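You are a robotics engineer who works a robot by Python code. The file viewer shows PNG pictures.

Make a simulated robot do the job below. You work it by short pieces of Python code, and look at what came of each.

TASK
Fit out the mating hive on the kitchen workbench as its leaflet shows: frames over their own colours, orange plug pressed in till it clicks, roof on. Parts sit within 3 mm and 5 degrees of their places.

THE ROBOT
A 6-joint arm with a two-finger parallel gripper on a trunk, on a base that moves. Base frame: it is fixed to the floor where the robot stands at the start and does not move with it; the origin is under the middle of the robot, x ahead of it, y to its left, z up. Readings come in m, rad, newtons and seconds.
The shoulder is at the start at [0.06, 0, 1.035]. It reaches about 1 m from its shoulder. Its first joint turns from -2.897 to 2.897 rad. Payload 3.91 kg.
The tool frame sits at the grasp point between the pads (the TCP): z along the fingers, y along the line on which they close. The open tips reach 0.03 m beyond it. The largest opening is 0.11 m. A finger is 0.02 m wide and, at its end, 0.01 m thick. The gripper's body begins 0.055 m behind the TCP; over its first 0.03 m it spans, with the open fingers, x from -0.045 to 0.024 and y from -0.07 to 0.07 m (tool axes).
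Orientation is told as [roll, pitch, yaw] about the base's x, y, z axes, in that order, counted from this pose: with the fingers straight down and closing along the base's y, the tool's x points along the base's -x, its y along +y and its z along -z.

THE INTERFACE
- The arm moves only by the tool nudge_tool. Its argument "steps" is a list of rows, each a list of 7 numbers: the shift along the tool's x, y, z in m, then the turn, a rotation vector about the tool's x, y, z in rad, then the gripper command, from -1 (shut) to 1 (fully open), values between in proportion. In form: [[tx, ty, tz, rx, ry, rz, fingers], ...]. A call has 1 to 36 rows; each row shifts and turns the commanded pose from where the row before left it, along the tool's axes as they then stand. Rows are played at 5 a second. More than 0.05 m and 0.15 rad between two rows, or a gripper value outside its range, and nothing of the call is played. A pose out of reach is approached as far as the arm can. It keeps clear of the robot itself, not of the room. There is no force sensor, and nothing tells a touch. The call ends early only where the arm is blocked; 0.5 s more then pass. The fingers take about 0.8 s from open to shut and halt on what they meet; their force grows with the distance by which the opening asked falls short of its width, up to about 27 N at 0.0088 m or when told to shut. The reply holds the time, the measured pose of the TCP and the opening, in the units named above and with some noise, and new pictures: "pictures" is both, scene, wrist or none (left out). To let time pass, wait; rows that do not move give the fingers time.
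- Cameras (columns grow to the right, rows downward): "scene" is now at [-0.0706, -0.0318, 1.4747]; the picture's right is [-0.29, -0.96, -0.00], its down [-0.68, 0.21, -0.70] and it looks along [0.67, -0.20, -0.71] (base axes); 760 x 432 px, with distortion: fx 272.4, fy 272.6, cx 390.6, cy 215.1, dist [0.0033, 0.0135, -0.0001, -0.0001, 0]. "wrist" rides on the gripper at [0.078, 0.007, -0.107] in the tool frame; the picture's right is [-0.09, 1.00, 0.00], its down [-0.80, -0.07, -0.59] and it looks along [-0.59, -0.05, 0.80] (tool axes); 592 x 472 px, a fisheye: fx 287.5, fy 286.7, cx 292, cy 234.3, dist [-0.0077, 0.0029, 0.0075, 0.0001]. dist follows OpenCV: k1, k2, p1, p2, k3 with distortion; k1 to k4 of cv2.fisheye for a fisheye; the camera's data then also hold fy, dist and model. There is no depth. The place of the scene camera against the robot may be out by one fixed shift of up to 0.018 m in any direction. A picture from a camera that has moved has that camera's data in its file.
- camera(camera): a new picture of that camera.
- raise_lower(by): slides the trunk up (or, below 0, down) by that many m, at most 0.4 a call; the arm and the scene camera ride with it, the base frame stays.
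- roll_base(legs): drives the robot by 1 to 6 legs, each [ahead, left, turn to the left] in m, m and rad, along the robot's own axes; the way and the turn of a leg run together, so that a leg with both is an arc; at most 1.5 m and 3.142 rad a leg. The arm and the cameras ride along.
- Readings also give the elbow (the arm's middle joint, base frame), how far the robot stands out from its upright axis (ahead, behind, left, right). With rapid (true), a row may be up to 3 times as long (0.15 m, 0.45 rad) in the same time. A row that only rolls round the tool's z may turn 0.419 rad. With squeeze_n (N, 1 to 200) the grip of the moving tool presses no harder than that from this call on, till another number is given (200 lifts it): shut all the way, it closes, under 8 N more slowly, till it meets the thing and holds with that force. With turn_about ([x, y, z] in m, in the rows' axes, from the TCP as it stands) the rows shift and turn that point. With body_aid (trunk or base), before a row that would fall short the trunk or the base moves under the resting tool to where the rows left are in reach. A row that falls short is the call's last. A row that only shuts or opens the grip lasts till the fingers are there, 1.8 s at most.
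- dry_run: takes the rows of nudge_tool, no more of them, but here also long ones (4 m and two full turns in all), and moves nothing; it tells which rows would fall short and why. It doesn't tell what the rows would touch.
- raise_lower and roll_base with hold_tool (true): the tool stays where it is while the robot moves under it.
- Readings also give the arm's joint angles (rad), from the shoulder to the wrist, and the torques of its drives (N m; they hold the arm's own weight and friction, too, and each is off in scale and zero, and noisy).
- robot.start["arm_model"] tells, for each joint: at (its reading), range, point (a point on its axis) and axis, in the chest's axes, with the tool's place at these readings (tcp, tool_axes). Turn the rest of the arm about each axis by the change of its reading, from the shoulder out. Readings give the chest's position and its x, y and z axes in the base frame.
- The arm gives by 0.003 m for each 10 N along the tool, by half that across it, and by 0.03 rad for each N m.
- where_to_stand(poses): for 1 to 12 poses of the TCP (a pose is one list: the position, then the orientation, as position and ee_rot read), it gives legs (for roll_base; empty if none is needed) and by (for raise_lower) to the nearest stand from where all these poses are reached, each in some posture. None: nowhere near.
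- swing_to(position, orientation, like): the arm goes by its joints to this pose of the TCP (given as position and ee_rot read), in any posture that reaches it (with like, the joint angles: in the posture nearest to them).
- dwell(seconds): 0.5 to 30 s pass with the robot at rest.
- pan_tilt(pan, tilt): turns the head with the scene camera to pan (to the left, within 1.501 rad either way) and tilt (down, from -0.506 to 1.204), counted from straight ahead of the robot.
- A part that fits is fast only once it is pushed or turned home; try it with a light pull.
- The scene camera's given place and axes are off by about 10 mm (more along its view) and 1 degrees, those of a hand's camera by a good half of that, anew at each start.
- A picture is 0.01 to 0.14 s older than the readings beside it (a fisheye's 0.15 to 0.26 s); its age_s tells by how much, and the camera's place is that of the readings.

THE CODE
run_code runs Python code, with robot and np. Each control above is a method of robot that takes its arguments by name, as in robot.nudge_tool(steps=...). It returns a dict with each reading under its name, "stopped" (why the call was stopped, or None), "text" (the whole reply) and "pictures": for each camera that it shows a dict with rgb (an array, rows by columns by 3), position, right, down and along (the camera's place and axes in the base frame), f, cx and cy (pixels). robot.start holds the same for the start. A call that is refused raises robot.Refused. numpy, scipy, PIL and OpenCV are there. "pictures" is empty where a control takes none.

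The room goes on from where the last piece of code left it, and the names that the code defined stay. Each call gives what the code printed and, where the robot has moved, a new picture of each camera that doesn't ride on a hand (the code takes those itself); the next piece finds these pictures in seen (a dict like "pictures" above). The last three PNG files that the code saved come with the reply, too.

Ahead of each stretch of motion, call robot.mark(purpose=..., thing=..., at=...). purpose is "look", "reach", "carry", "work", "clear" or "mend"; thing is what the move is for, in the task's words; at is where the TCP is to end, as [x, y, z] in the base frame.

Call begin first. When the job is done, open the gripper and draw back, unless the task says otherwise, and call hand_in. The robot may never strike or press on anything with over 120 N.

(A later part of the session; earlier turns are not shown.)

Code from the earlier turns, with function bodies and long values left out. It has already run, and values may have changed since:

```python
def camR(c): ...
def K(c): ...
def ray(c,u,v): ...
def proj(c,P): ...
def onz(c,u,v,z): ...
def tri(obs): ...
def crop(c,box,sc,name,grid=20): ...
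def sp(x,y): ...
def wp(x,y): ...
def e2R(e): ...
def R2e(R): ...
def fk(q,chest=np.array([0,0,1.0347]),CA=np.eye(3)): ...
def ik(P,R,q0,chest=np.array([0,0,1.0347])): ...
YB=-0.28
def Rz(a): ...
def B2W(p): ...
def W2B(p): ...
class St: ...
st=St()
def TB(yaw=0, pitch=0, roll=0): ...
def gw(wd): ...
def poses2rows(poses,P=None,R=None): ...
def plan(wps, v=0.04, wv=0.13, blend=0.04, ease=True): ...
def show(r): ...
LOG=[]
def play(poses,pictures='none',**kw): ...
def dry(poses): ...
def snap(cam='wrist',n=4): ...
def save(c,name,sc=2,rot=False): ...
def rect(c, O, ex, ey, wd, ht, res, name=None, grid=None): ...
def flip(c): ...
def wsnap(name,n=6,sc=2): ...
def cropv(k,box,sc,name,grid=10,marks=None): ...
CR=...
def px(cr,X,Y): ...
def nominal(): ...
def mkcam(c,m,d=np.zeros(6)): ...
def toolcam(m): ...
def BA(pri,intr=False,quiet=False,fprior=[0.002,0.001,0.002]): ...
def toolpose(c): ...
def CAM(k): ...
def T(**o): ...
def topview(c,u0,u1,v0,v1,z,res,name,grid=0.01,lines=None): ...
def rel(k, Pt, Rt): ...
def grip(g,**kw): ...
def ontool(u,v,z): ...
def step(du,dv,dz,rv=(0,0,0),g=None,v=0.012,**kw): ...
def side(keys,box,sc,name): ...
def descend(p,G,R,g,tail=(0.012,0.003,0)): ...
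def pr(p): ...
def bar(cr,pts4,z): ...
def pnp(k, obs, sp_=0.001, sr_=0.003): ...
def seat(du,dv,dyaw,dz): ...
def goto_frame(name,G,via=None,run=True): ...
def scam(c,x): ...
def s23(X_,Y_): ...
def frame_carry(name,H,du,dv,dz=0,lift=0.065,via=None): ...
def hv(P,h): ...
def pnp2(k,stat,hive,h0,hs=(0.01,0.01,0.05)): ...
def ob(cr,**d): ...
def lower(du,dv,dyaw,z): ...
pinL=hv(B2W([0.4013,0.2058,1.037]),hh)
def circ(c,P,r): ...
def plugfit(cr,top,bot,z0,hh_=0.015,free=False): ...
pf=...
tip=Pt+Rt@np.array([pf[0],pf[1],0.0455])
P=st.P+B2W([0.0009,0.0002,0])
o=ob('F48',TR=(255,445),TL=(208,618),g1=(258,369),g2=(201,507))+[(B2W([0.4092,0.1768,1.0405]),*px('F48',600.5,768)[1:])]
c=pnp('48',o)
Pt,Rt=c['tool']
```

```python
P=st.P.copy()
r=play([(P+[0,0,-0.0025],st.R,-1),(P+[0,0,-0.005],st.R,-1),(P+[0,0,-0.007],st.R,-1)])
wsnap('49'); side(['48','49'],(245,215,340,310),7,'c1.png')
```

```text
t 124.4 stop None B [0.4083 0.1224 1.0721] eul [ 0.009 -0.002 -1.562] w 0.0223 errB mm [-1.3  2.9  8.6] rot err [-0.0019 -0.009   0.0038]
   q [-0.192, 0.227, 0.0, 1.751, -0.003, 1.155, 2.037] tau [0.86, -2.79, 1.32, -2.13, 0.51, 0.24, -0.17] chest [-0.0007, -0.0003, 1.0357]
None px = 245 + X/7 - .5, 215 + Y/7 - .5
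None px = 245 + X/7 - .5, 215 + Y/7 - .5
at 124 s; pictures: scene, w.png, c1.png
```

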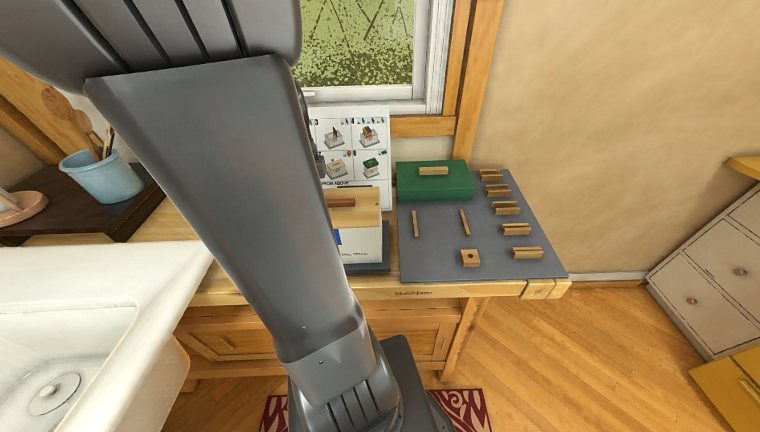

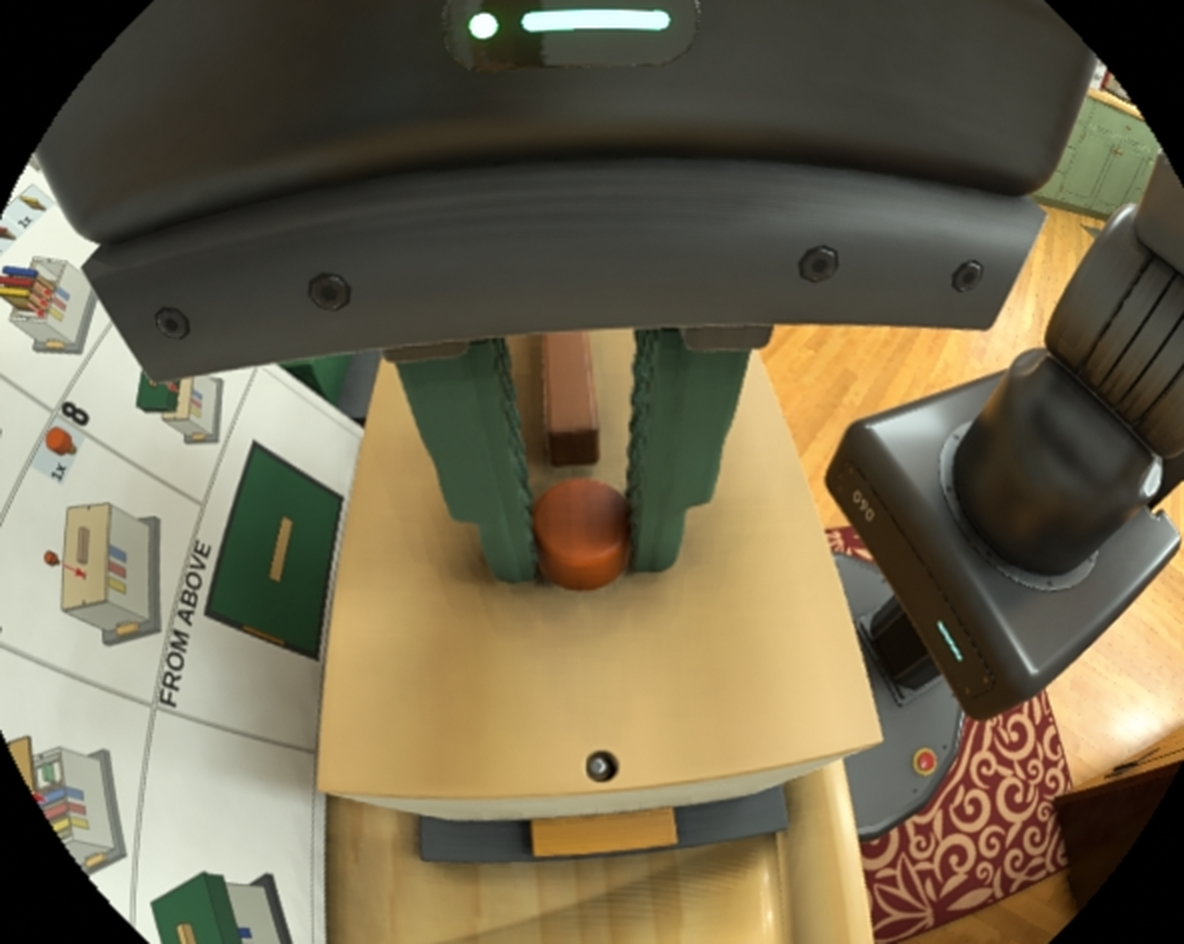

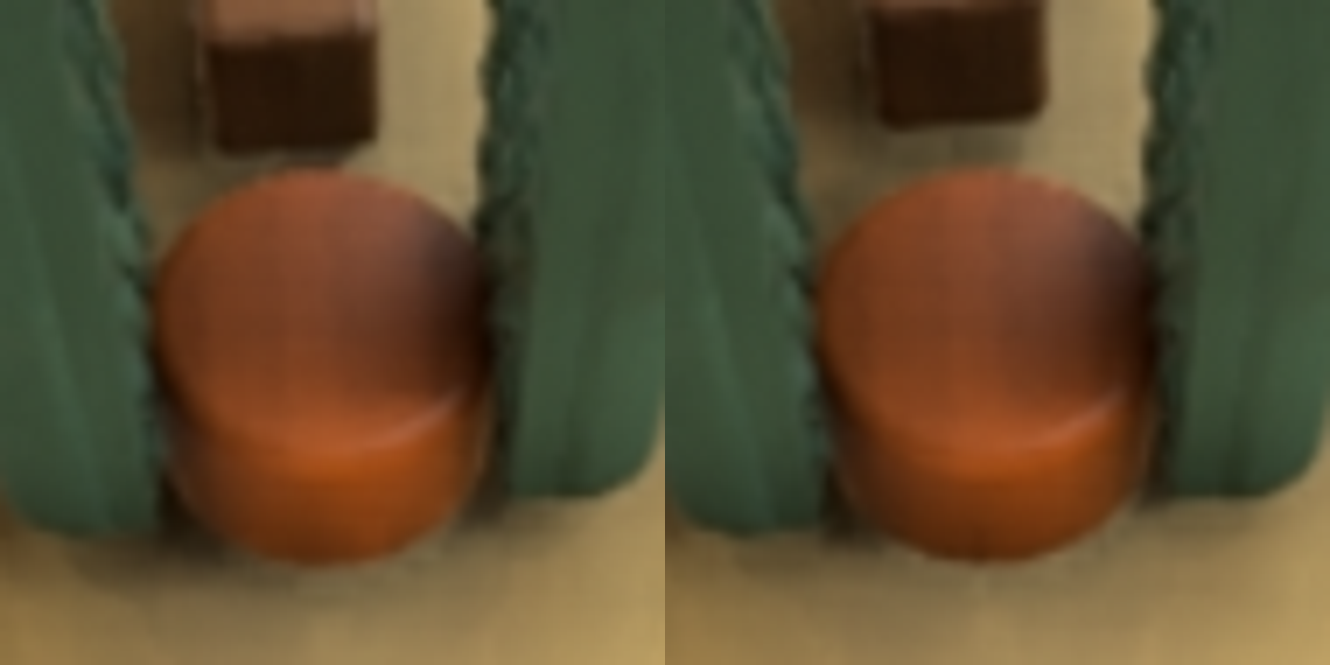

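```python
CR['F49']=('49',0,0,2); CR['p49']=('49',245,225,10)
for k,cs in [('F49',[(319,791),(882,740)])]:
    zs=np.linspace(0.02,0.06,401); w=[np.linalg.norm(ontool(*px(k,*cs[0])[1:],z)-ontool(*px(k,*cs[1])[1:],z)) for z in zs]
    print(k,'board z in tool for width .130',np.interp(0.130,w,zs))
cropv('49',(245,225,340,310),10,'c1.png')
# handle-end base and pin hole for depth
side(['48','49'],(265,205,310,250),12,'c2.png')
import pprint
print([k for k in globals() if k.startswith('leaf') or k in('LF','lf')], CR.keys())
```

```text
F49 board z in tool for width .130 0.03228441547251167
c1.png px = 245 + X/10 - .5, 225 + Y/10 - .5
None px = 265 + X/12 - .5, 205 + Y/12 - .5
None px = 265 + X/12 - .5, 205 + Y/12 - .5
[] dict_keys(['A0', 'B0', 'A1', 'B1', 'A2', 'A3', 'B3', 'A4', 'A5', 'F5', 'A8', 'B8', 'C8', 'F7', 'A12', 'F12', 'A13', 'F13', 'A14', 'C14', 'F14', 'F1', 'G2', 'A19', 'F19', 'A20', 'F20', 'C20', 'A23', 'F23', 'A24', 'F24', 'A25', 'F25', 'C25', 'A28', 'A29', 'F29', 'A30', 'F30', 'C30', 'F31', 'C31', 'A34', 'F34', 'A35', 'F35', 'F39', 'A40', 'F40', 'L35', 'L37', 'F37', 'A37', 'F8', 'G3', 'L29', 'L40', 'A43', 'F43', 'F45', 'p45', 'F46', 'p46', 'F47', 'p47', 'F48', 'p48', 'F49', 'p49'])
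at 124 s; pictures: c1.png, c2.png
```

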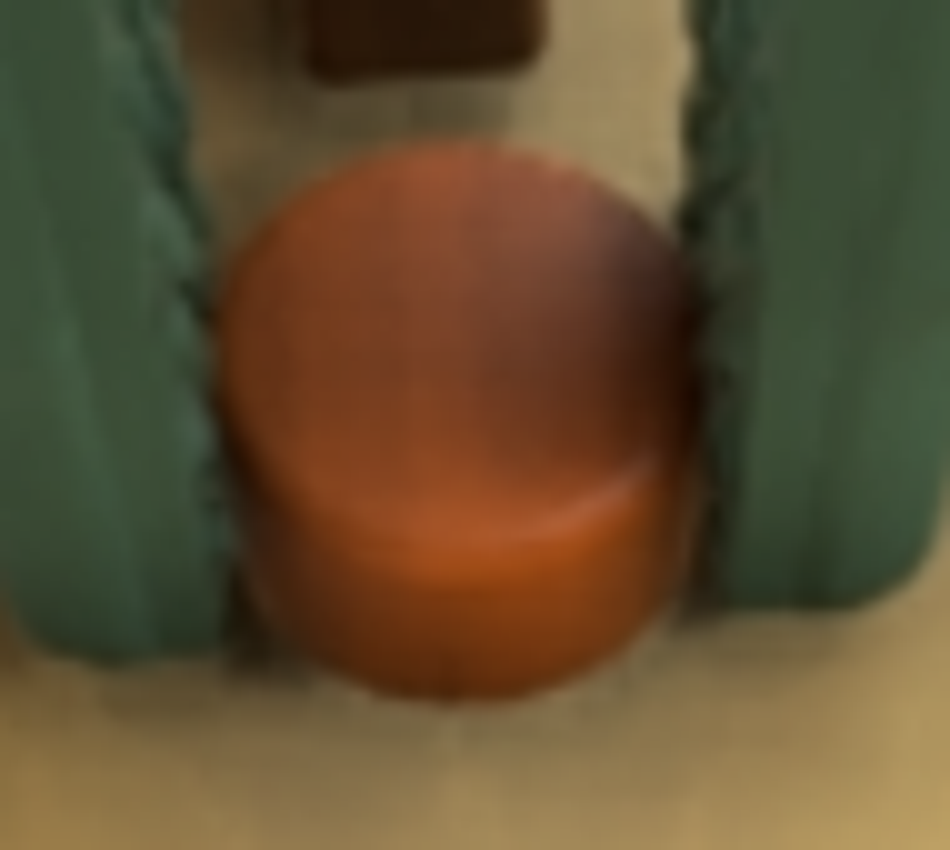

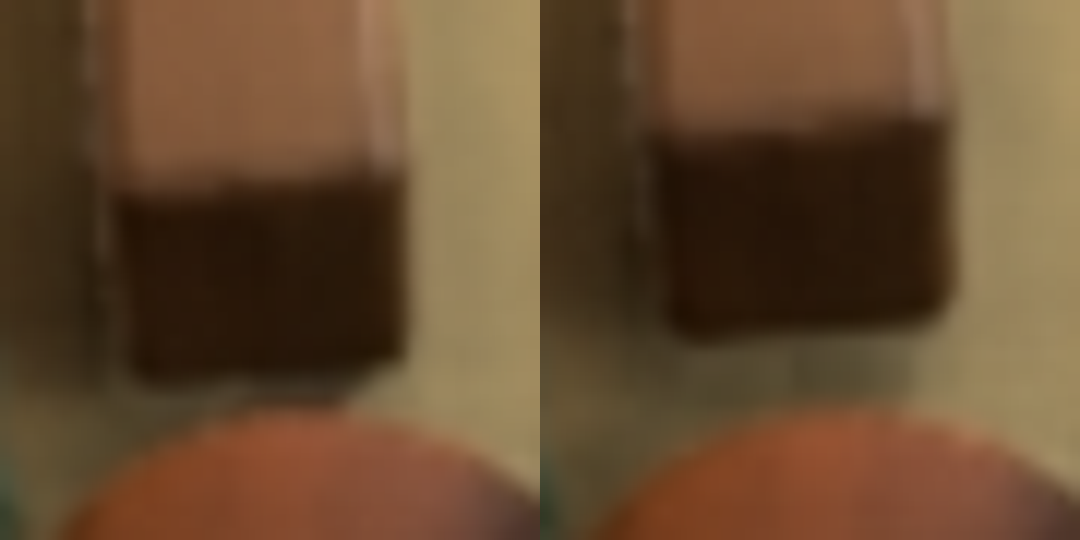

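```python
P=st.P.copy()
r=play([(P+[0,0,-0.0025],st.R,-1),(P+[0,0,-0.0045],st.R,-1)])
wsnap('50'); side(['49','50'],(245,205,340,310),7,'c1.png')
```

```text
t 125.1 stop None B [0.4086 0.1215 1.0697] eul [ 0.011  0.002 -1.563] w 0.0224 errB mm [-1.   2.  10.7] rot err [ 0.0021 -0.011   0.0028]
   q [-0.188, 0.23, 0.0, 1.751, -0.002, 1.152, 2.033] tau [1.63, 0.53, 1.34, 1.33, 0.62, 0.28, -0.14] chest [-0.0012, 0.0001, 1.0358]
None px = 245 + X/7 - .5, 205 + Y/7 - .5
None px = 245 + X/7 - .5, 205 + Y/7 - .5
at 125 s; pictures: scene, w.png, c1.png
```

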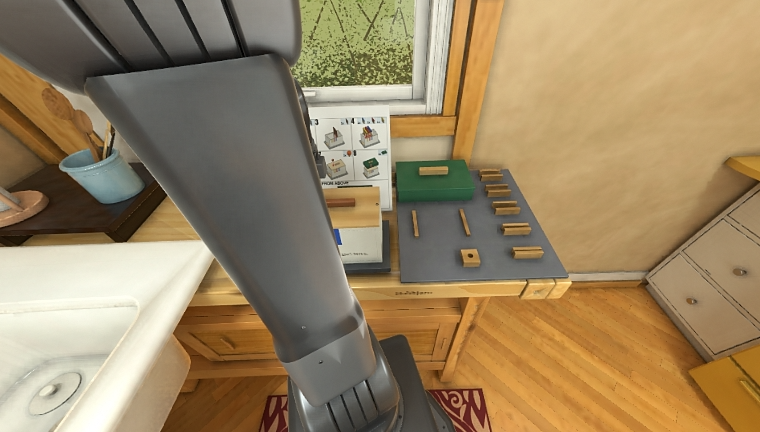

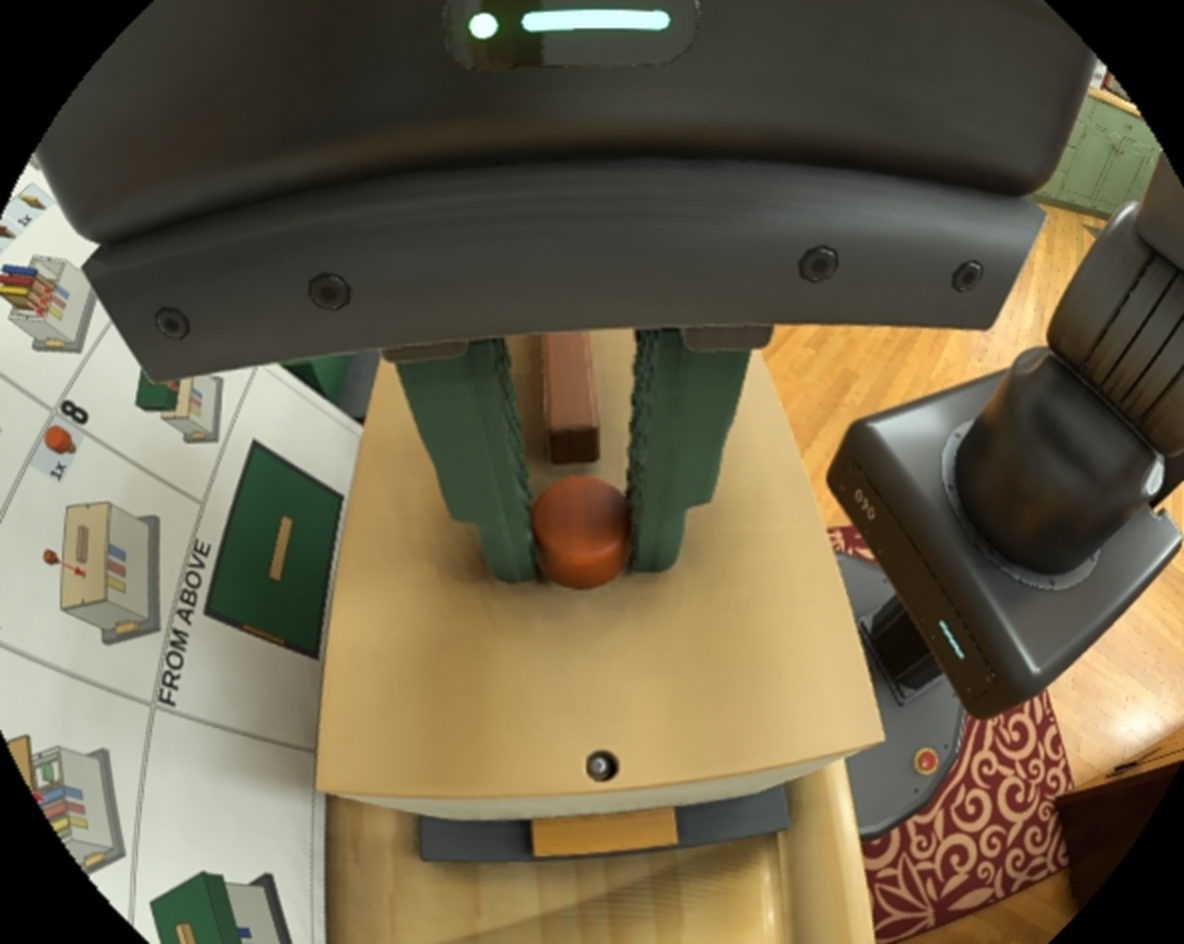

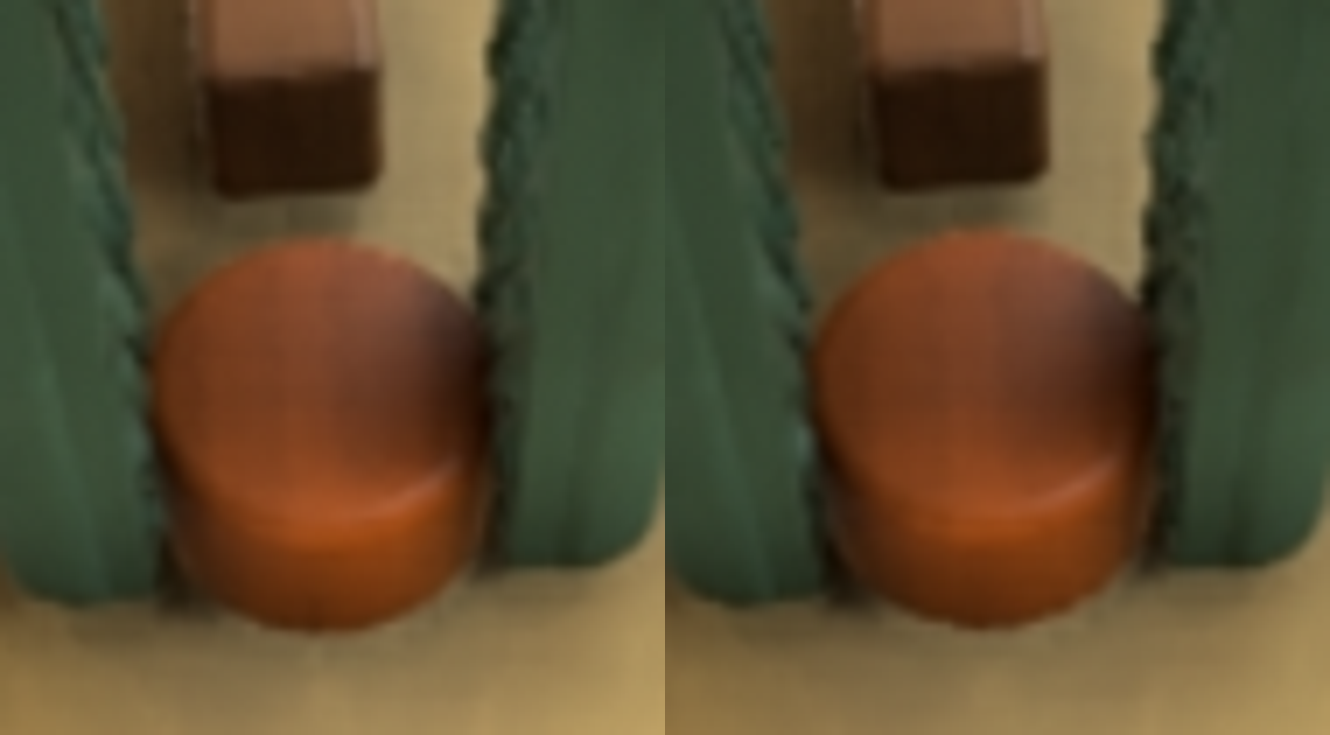

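```python
P=st.P.copy(); print(W2B(P))
r=play([(np.r_[P[:2],z],st.R,-1) for z in (1.064,1.069,1.0725)])
wsnap('51'); side(['50','51'],(245,205,340,310),7,'c1.png'); side(['50','51'],(200,360,350,440),5,'c2.png')
```

```text
[0.4096 0.1195 1.059 ]
t 126.0 stop None B [0.4091 0.1212 1.0716] eul [ 0.004 -0.001 -1.565] w 0.0223 errB mm [-0.5  1.7 -0.9] rot err [-0.001  -0.004   0.0008]
   q [-0.192, 0.225, 0.0, 1.749, -0.003, 1.162, 2.037] tau [0.73, -11.13, 1.19, -7.91, -0.87, 0.33, -0.1] chest [-0.0001, 0.0008, 1.0349]
None px = 245 + X/7 - .5, 205 + Y/7 - .5
None px = 245 + X/7 - .5, 205 + Y/7 - .5
None px = 200 + X/5 - .5, 360 + Y/5 - .5
None px = 200 + X/5 - .5, 360 + Y/5 - .5
at 126 s; pictures: scene, w.png, c1.png, c2.png
```

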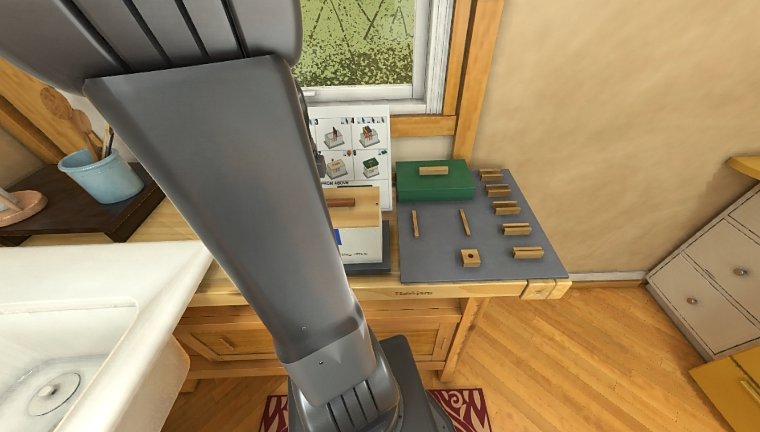

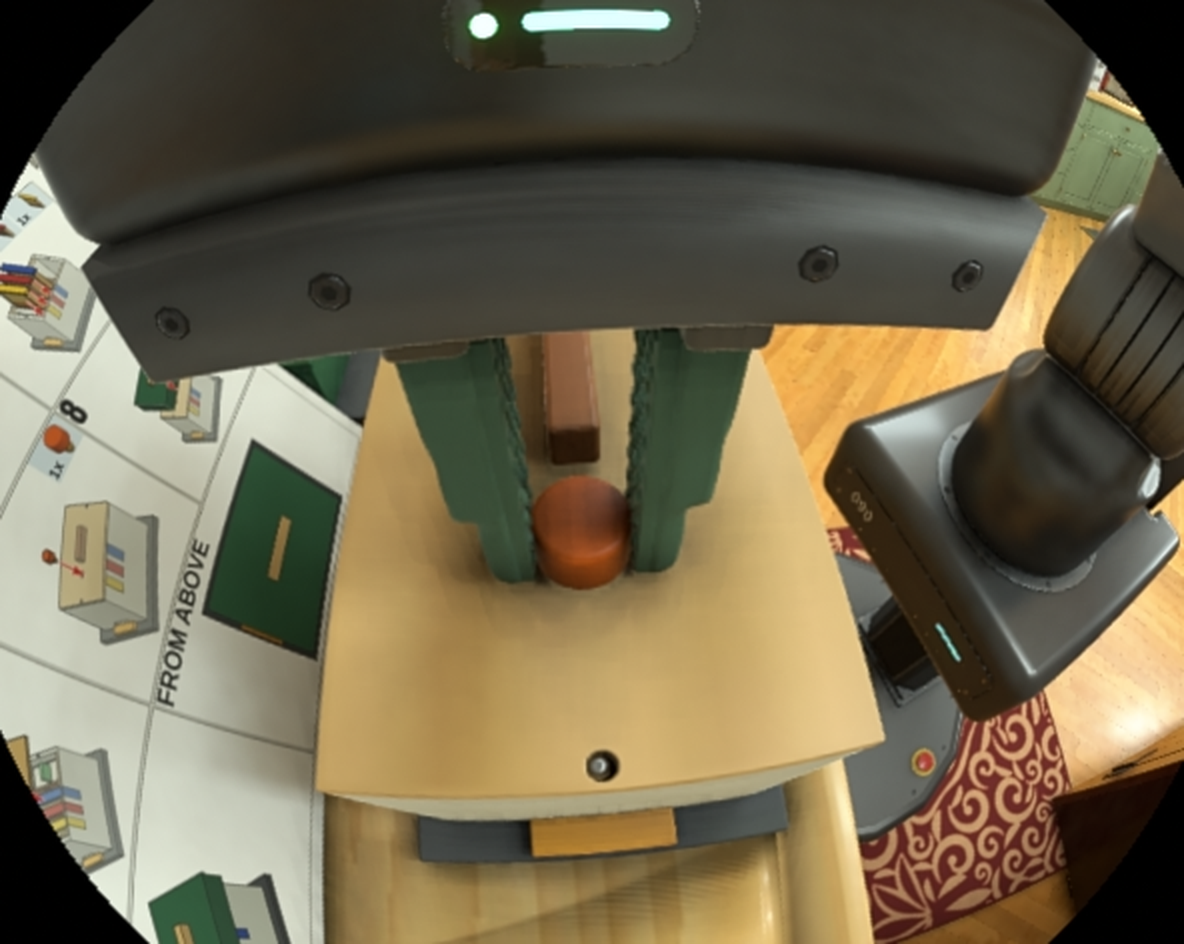

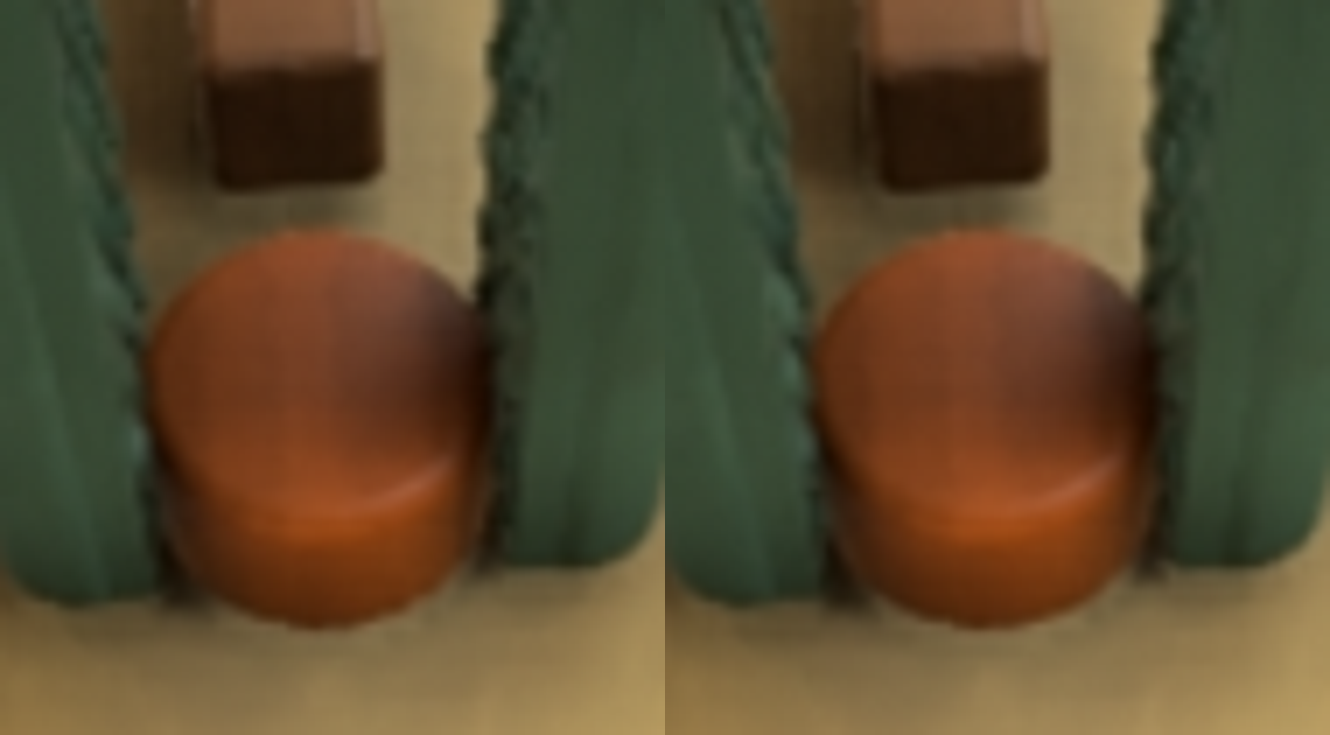

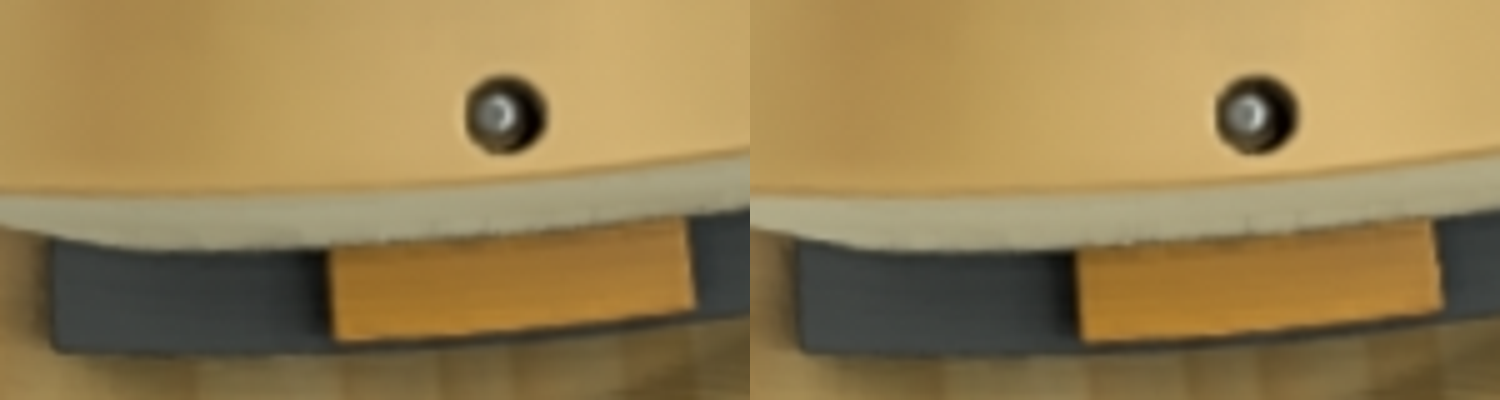

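```python
CR['F51']=('51',0,0,2); CR['p51']=('51',245,225,10)
cropv('51',(245,225,340,310),10,'c1.png')
cs=[(316,791),(884,740)]
zs=np.linspace(0.02,0.06,401); w=[np.linalg.norm(ontool(*px('F51',*cs[0])[1:],z)-ontool(*px('F51',*cs[1])[1:],z)) for z in zs]
zb=np.interp(0.130,w,zs); print(zb)
pin=ontool(*px('F51',602.5,766)[1:],zb); print('pin',pin, 'hole x',pin[0]-0.0547)
for z in (zb,zb-0.002,zb-0.004):
    e=ontool(*px('p51',470,697)[1:],z); l=ontool(*px('p51',245,520)[1:],z); rr=ontool(*px('p51',690,520)[1:],z)
    print(z,'near edge x',e[0],'r by axis',e[0]-(pin[0]-0.0547),'r by width',np.linalg.norm(l-rr)/2)
for z in (zb-0.014,zb-0.016,zb-0.018,zb-0.020):
    a=ontool(*px('p51',452,129)[1:],z); b=ontool(*px('p51',470,540)[1:],z); l=ontool(*px('p51',213,335)[1:],z); rr=ontool(*px('p51',700,320)[1:],z)
    print('top at',round(zb-z,4),'above board: centre x',(a[0]+b[0])/2,'r',(b[0]-a[0])/2,np.linalg.norm(l-rr)/2)
```

```text
c1.png px = 245 + X/10 - .5, 225 + Y/10 - .5
0.031011977072831962
pin [0.0552 0.     0.031 ] hole x 0.0004809510383602805
0.031011977072831962 near edge x 0.012279554797653955 r by axis 0.011798603759293674 r by width 0.011118504765607523
0.029011977072831964 near edge x 0.013213397091459002 r by axis 0.012732446053098721 r by width 0.010942407615646323
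0.027011977072831962 near edge x 0.014147239385264042 r by axis 0.013666288346903761 r by width 0.010766310465685122
top at 0.014 above board: centre x -0.00016493900108939183 r 0.011306589704003518 0.011289957376250012
top at 0.016 above board: centre x 0.001107020622518759 r 0.01110518433015975 0.01108884827566606
top at 0.018 above board: centre x 0.0023789802461269202 r 0.010903778956315967 0.010887739175082106
top at 0.02 above board: centre x 0.0036509398697350676 r 0.010702373582472197 0.010686630074498153
at 126 s; pictures: c1.png
```

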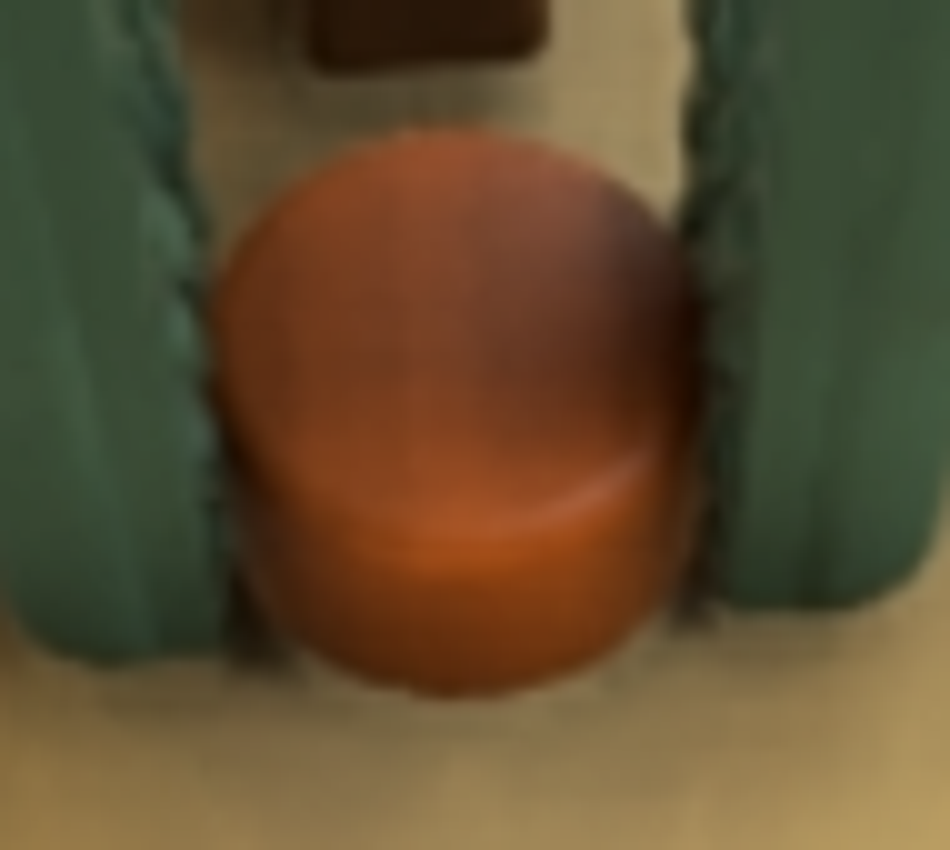

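```python
Rr=TB(-np.pi/2+0.012); g50=gw(0.05)
P0=st.P.copy(); sv=(st.P.copy(),st.R.copy(),st.g)
st.g=g50
p=plan([(P0+[0,0,0.075],st.R,g50),(B2W([0.53,-0.192,1.13]),Rr,g50),(B2W([0.647,-0.192,1.07]),Rr,g50),(B2W([0.648,-0.192,1.025]),Rr,g50)],v=0.04,blend=0.03)
pr(p); dry(p)
st.P,st.R,st.g=sv
S=snap('scene',4); cropv(S,(290,90,560,290),4,'c1.png')
```

```text
[[ 0.4096  0.1195  1.0913 -1.5658  0.05  ]
 [ 0.41    0.1185  1.1277 -1.5658  0.05  ]
 [ 0.4168  0.1009  1.1454 -1.5654  0.05  ]
 [ 0.4299  0.0669  1.1445 -1.5646  0.05  ]
 [ 0.4434  0.0319  1.1426 -1.5638  0.05  ]
 [ 0.457  -0.0031  1.1406 -1.563   0.05  ]
 [ 0.4705 -0.038   1.1386 -1.5623  0.05  ]
 [ 0.484  -0.073   1.1367 -1.5615  0.05  ]
 [ 0.4975 -0.108   1.1347 -1.5607  0.05  ]
 [ 0.5111 -0.143   1.1328 -1.5599  0.05  ]
 [ 0.5256 -0.1762  1.13   -1.5591  0.05  ]
 [ 0.5503 -0.1916  1.1195 -1.5588  0.05  ]
 [ 0.5834 -0.192   1.1026 -1.5588  0.05  ]
 [ 0.6169 -0.192   1.0855 -1.5588  0.05  ]
 [ 0.6437 -0.192   1.0642 -1.5588  0.05  ]
 [ 0.6477 -0.192   1.0381 -1.5588  0.05  ]
 [ 0.648  -0.192   1.025  -1.5588  0.05  ]]
17 rows; max 0.0375586953365877 0.0007861769871352443
every row is in reach
0 [0.4096 0.1195 1.0913] [-0.18  0.21  0.    1.71  0.    1.22  2.02] 0.0
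4 [0.4434 0.0319 1.1426] [0.08 0.2  0.   1.56 0.   1.38 1.77] 0.0
8 [ 0.4975 -0.108   1.1347] [0.42 0.37 0.   1.38 0.   1.39 1.42] 0.0
12 [ 0.5834 -0.192   1.1026] [0.55 0.63 0.   1.09 0.   1.42 1.29] 0.0
16 [ 0.648 -0.192  1.025] [0.52 0.83 0.   0.97 0.   1.34 1.32] 0.0
c1.png px = 290 + X/4 - .5, 90 + Y/4 - .5
at 126 s; pictures: scene, c1.png
```

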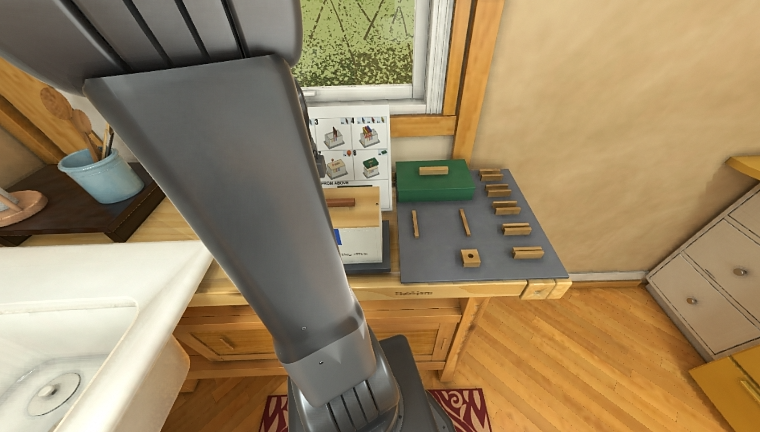

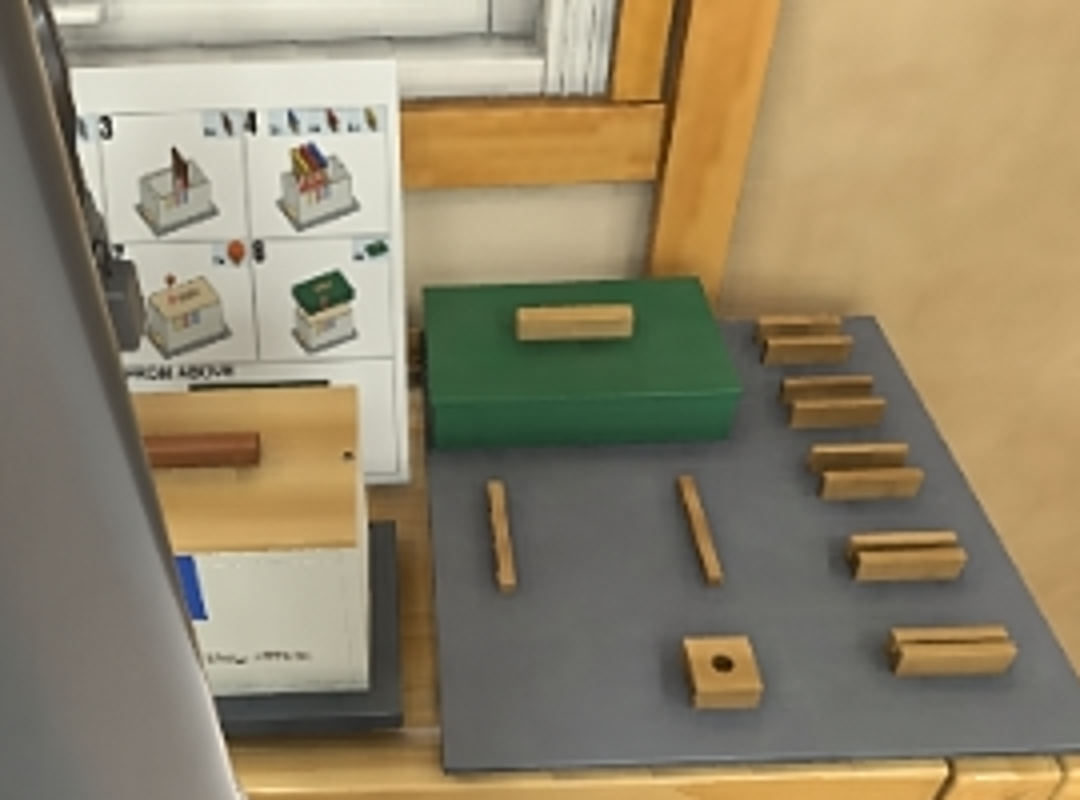

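```python
P0=st.P.copy()
robot.mark(purpose='clear',thing='orange plug',at=(P0+[0,0,0.06]).tolist())
play([(P0,st.R,g50)]+[(P0+[0,0,dz],st.R,g50) for dz in (0.008,0.028,0.05,0.06)])
wsnap('52')
```

```text
t 128.0 stop None B [0.4087 0.1199 1.133 ] eul [ 0.005  0.001 -1.563] w 0.0504 errB mm [-0.9  0.4  0.5] rot err [ 0.001  -0.005   0.0028]
   q [-0.19, 0.159, 0.0, 1.639, -0.002, 1.339, 2.033] tau [0.87, -8.96, 1.29, -8.84, -1.01, -0.03, -0.08] chest [-0.0005, 0.0009, 1.0353]
at 128 s; pictures: scene, w.png
```

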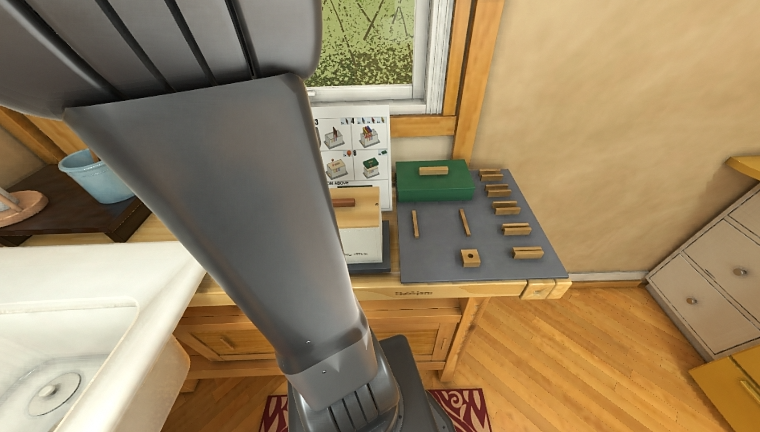

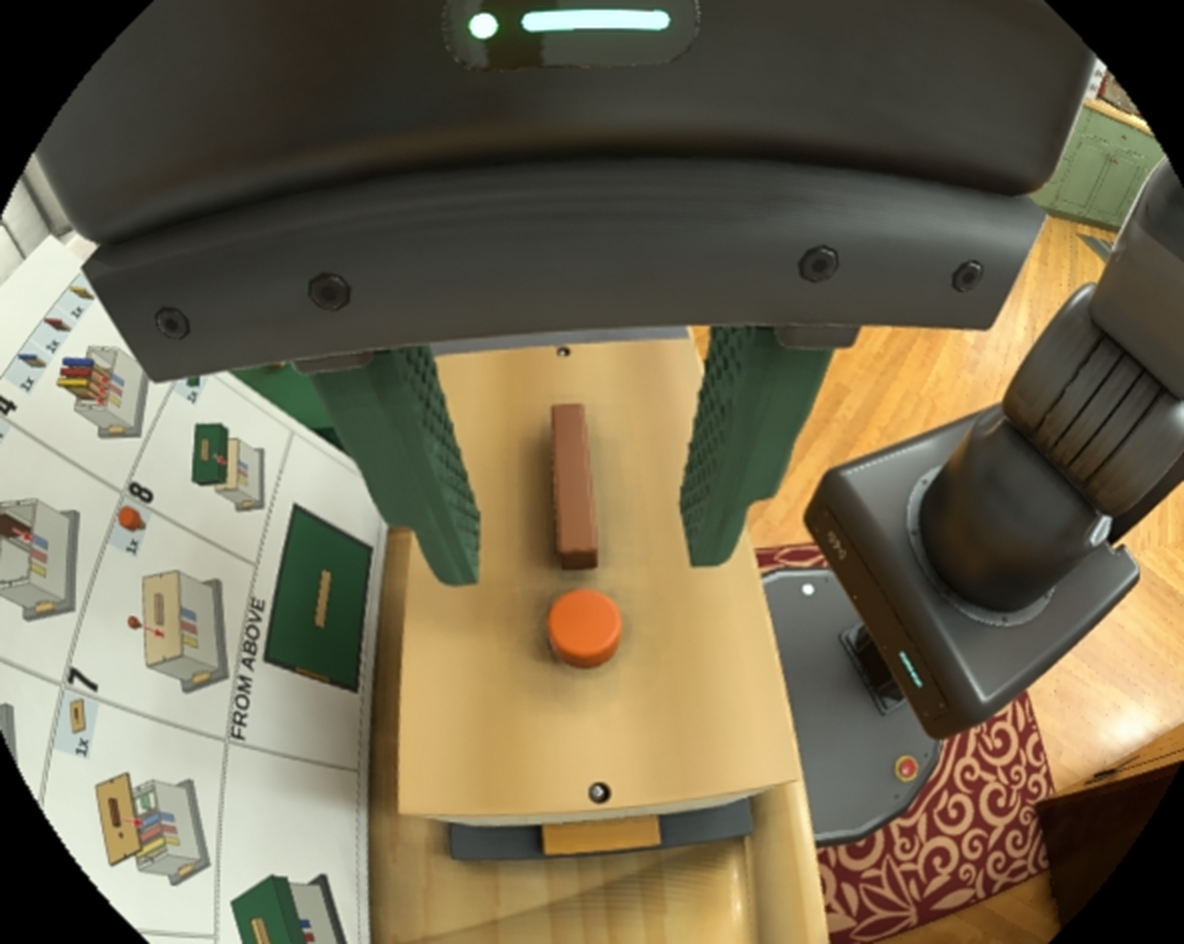

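```python
CR['F52']=('52',0,0,2); CR['p52']=('52',255,270,10); CR['q52']=('52',255,160,10)
cropv('52',(255,270,330,345),10,'c1.png'); cropv('52',(255,160,330,235),10,'c2.png'); cropv('52',(100,200,220,400),5,'c3.png')
```

```text
c1.png px = 255 + X/10 - .5, 270 + Y/10 - .5
c2.png px = 255 + X/10 - .5, 160 + Y/10 - .5
c3.png px = 100 + X/5 - .5, 200 + Y/5 - .5
at 128 s; pictures: c1.png, c2.png, c3.png
```

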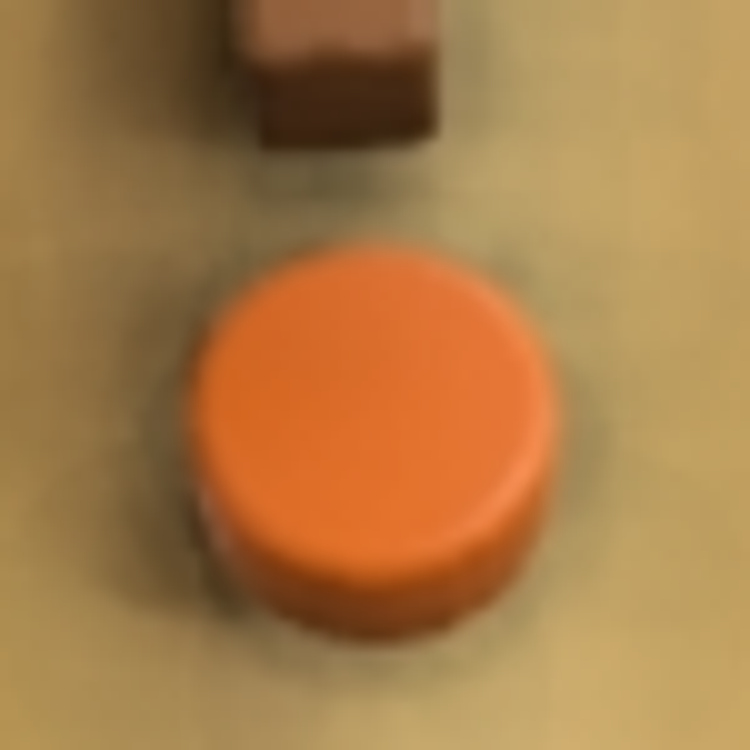

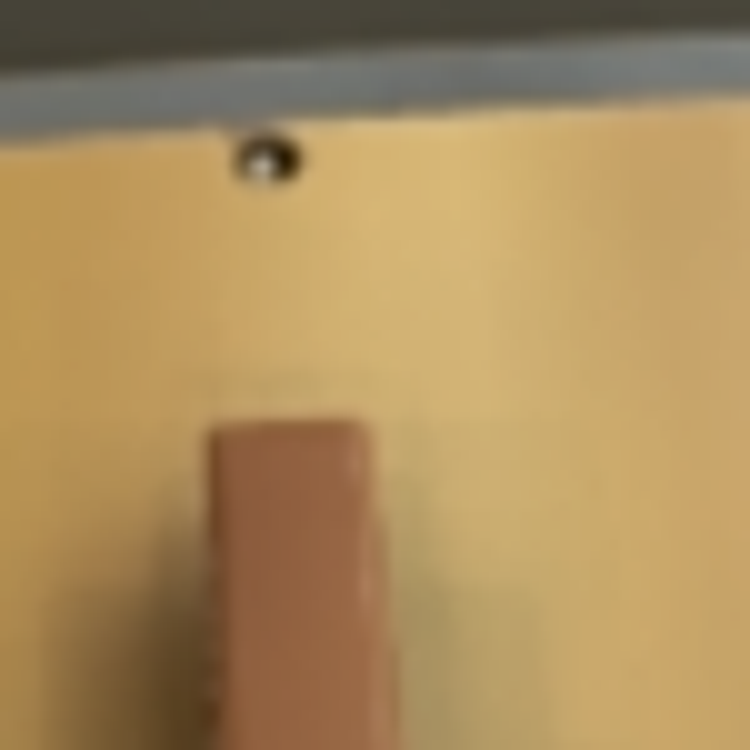

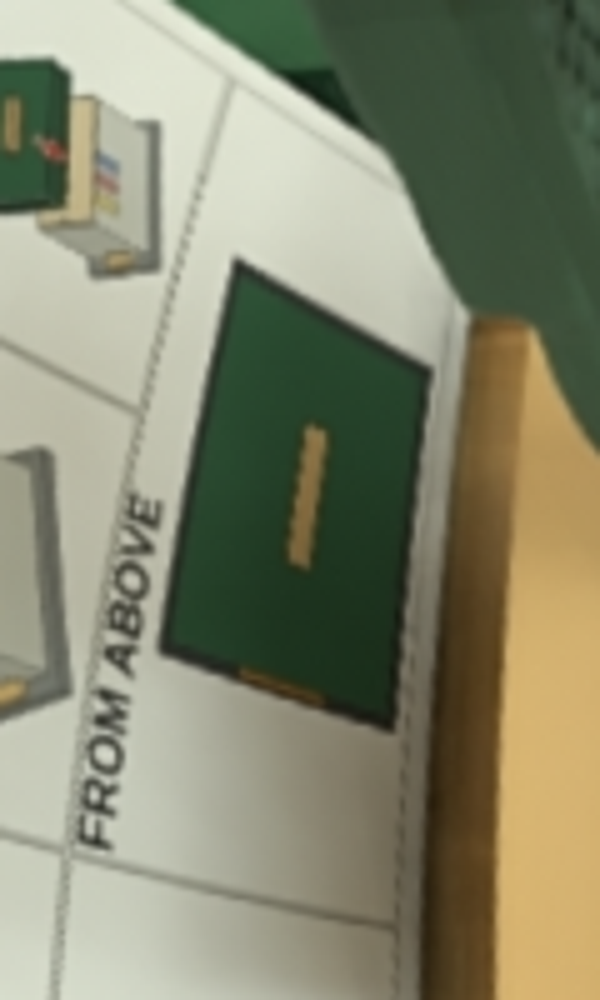

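```python
CR['l52']=('52',100,200,5)
hL=B2W([0.4092,0.1768,1.0405])
o=ob('F51',TR=(252,440),TL=(203,613),g1=(254,366),g2=(197,501))+[(hL,*px('F51',602.5,766)[1:])]
c51=pnp('51',o)
o=ob('l52',TR=(236,258),TL=(159,651),g1=(231,80),g2=(138,412))+[(hL,*px('F52',599.5,792.5)[1:]),(B2W([0.4110,-0.0226,1.0405]),*px('q52',267,160)[1:])]
c52=pnp('52',o)
print('top far',T(p51=(452,129),p52=(372,242)))
print('top near',T(p51=(470,540),p52=(376,580)))
print('bottom near',T(p51=(470,697),p52=(378,642)))
print('handle base L',T(p51=(312,72),p52=(260,148)),'R',T(p51=(545,60),p52=(437,138)))
print('pin hole',T(F51=(602.5,766),F52=(599.5,792.5)))
print('corners',T(F51=(316,791),F52=(399,811)),T(F51=(884,740),F52=(799,780)))
for xy in [(399,811),(799,780)]: print(W2B(onz(c52,*px('F52',*xy)[1:],1.0405)))
print(W2B(onz(c52,*px('q52',267,160)[1:],1.0405)))
```

```text
pnp 51 tool [0.4092 0.1217 1.0723] [ 0.0037  0.0009 -1.5674] res [-0.5 -0.1 -0.9  0.8  1.  -1.8  1.7  0.4 -0.1 -0.1]
pnp 52 tool [0.4085 0.1206 1.133 ] [ 0.0064  0.0001 -1.5642] res [-0.2 -0.1 -0.4  0.5  0.6 -0.4  0.5 -0.4  0.2  0.2 -0.6  0.2]
top far (array([0.4087, 0.1116, 1.0571]), [[-0.1, 0.0], [0.1, -0.0]])
top near (array([0.4099, 0.1371, 1.0632]), [[-0.8, -0.0], [0.6, 0.0]])
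bottom near (array([0.4101, 0.1347, 1.0429]), [[-0.6, -0.0], [0.4, 0.0]])
handle base L (array([0.416 , 0.0971, 1.0435]), [[-0.4, 0.0], [0.3, -0.0]]) R (array([0.4032, 0.0973, 1.0435]), [[-0.4, -0.0], [0.3, 0.0]])
pin hole (array([0.4092, 0.1765, 1.0382]), [[-0.2, -0.0], [0.2, 0.0]])
corners (array([0.4733, 0.1824, 1.0431]), [[0.2, -1.0], [-0.1, 0.7]]) (array([0.3471, 0.1824, 1.0467]), [[-0.0, -0.1], [0.0, 0.0]])
[0.4741 0.1818 1.0405]
[0.345  0.182  1.0405]
[ 0.4104 -0.0229  1.0405]
at 128 s; pictures: none, as the robot has not moved
```

```python
robot.mark(purpose='reach',thing='roof',at=B2W([0.649,-0.19,0.985]).tolist())
p=plan([(B2W([0.53,-0.192,1.125]),Rr,g50),(B2W([0.647,-0.192,1.07]),Rr,g50),(B2W([0.648,-0.192,1.025]),Rr,g50)],v=0.04,blend=0.03)
play(p); wsnap('53')
```

```text
t 131.4 stop None B [ 0.6465 -0.1911  1.0251] eul [ 0.004  0.    -1.565] w 0.0504 errB mm [-1.5  0.9  0.1] rot err [ 0.     -0.004  -0.0062]
   q [0.513, 0.82, 0.0, 0.988, 0.002, 1.33, 1.33] tau [0.74, -24.86, 1.21, -8.64, -0.98, -0.04, -0.11] chest [0.0014, -0.0009, 1.0338]
at 131 s; pictures: scene, w.png
```

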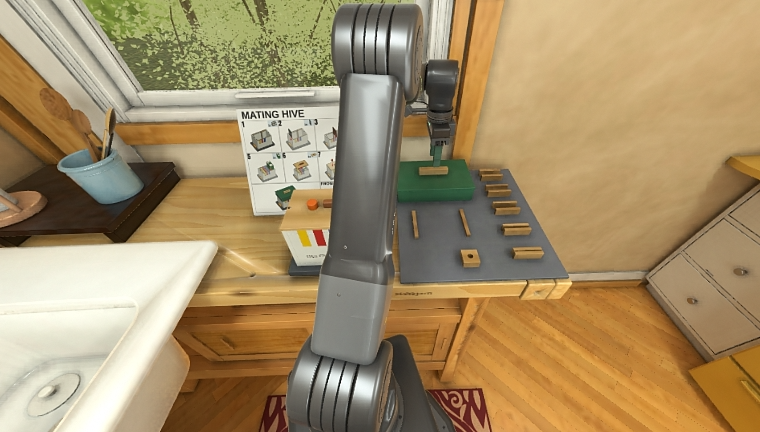

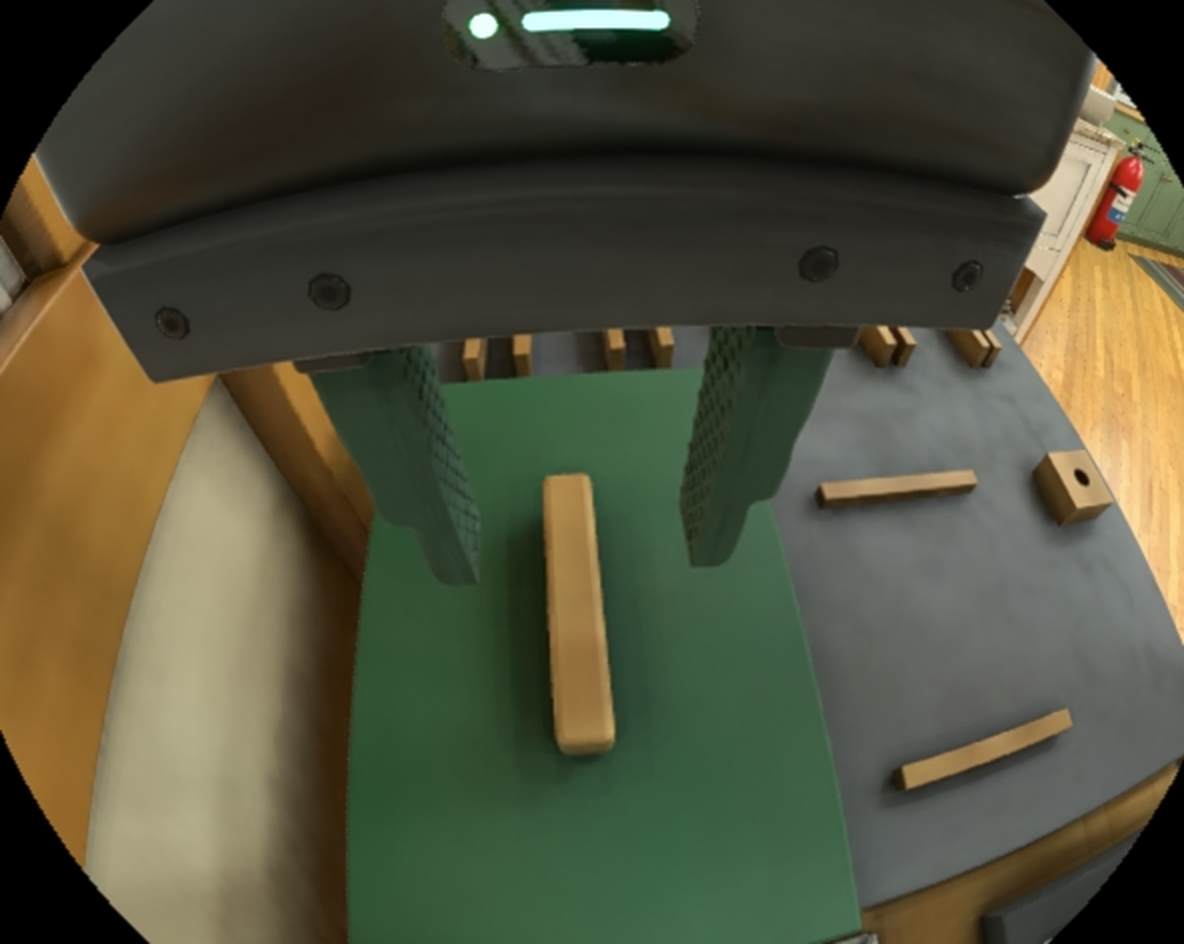

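```python
CR['F53']=('53',0,0,2)
c=CAM('53'); print(W2B(c['tool'][0]),R2e(Rz(-YB)@c['tool'][1]))
topview(c,0.56,0.74,-0.32,-0.06,0.944,0.00025,'c1.png')
topview(c,0.62,0.68,-0.25,-0.13,0.968,0.000125,'c2.png')
S53=snap('scene',6); cropv(S53,(260,130,490,290),5,'c3.png')
```

```text
[ 0.6472 -0.1909  1.0259] [ 0.0034  0.0006 -1.5641]
c1.png v = -0.0600 - X*0.00025 ; u = 0.7400 - Y*0.00025
c2.png v = -0.1300 - X*0.000125 ; u = 0.6800 - Y*0.000125
c3.png px = 260 + X/5 - .5, 130 + Y/5 - .5
at 131 s; pictures: c1.png, c2.png, c3.png
```

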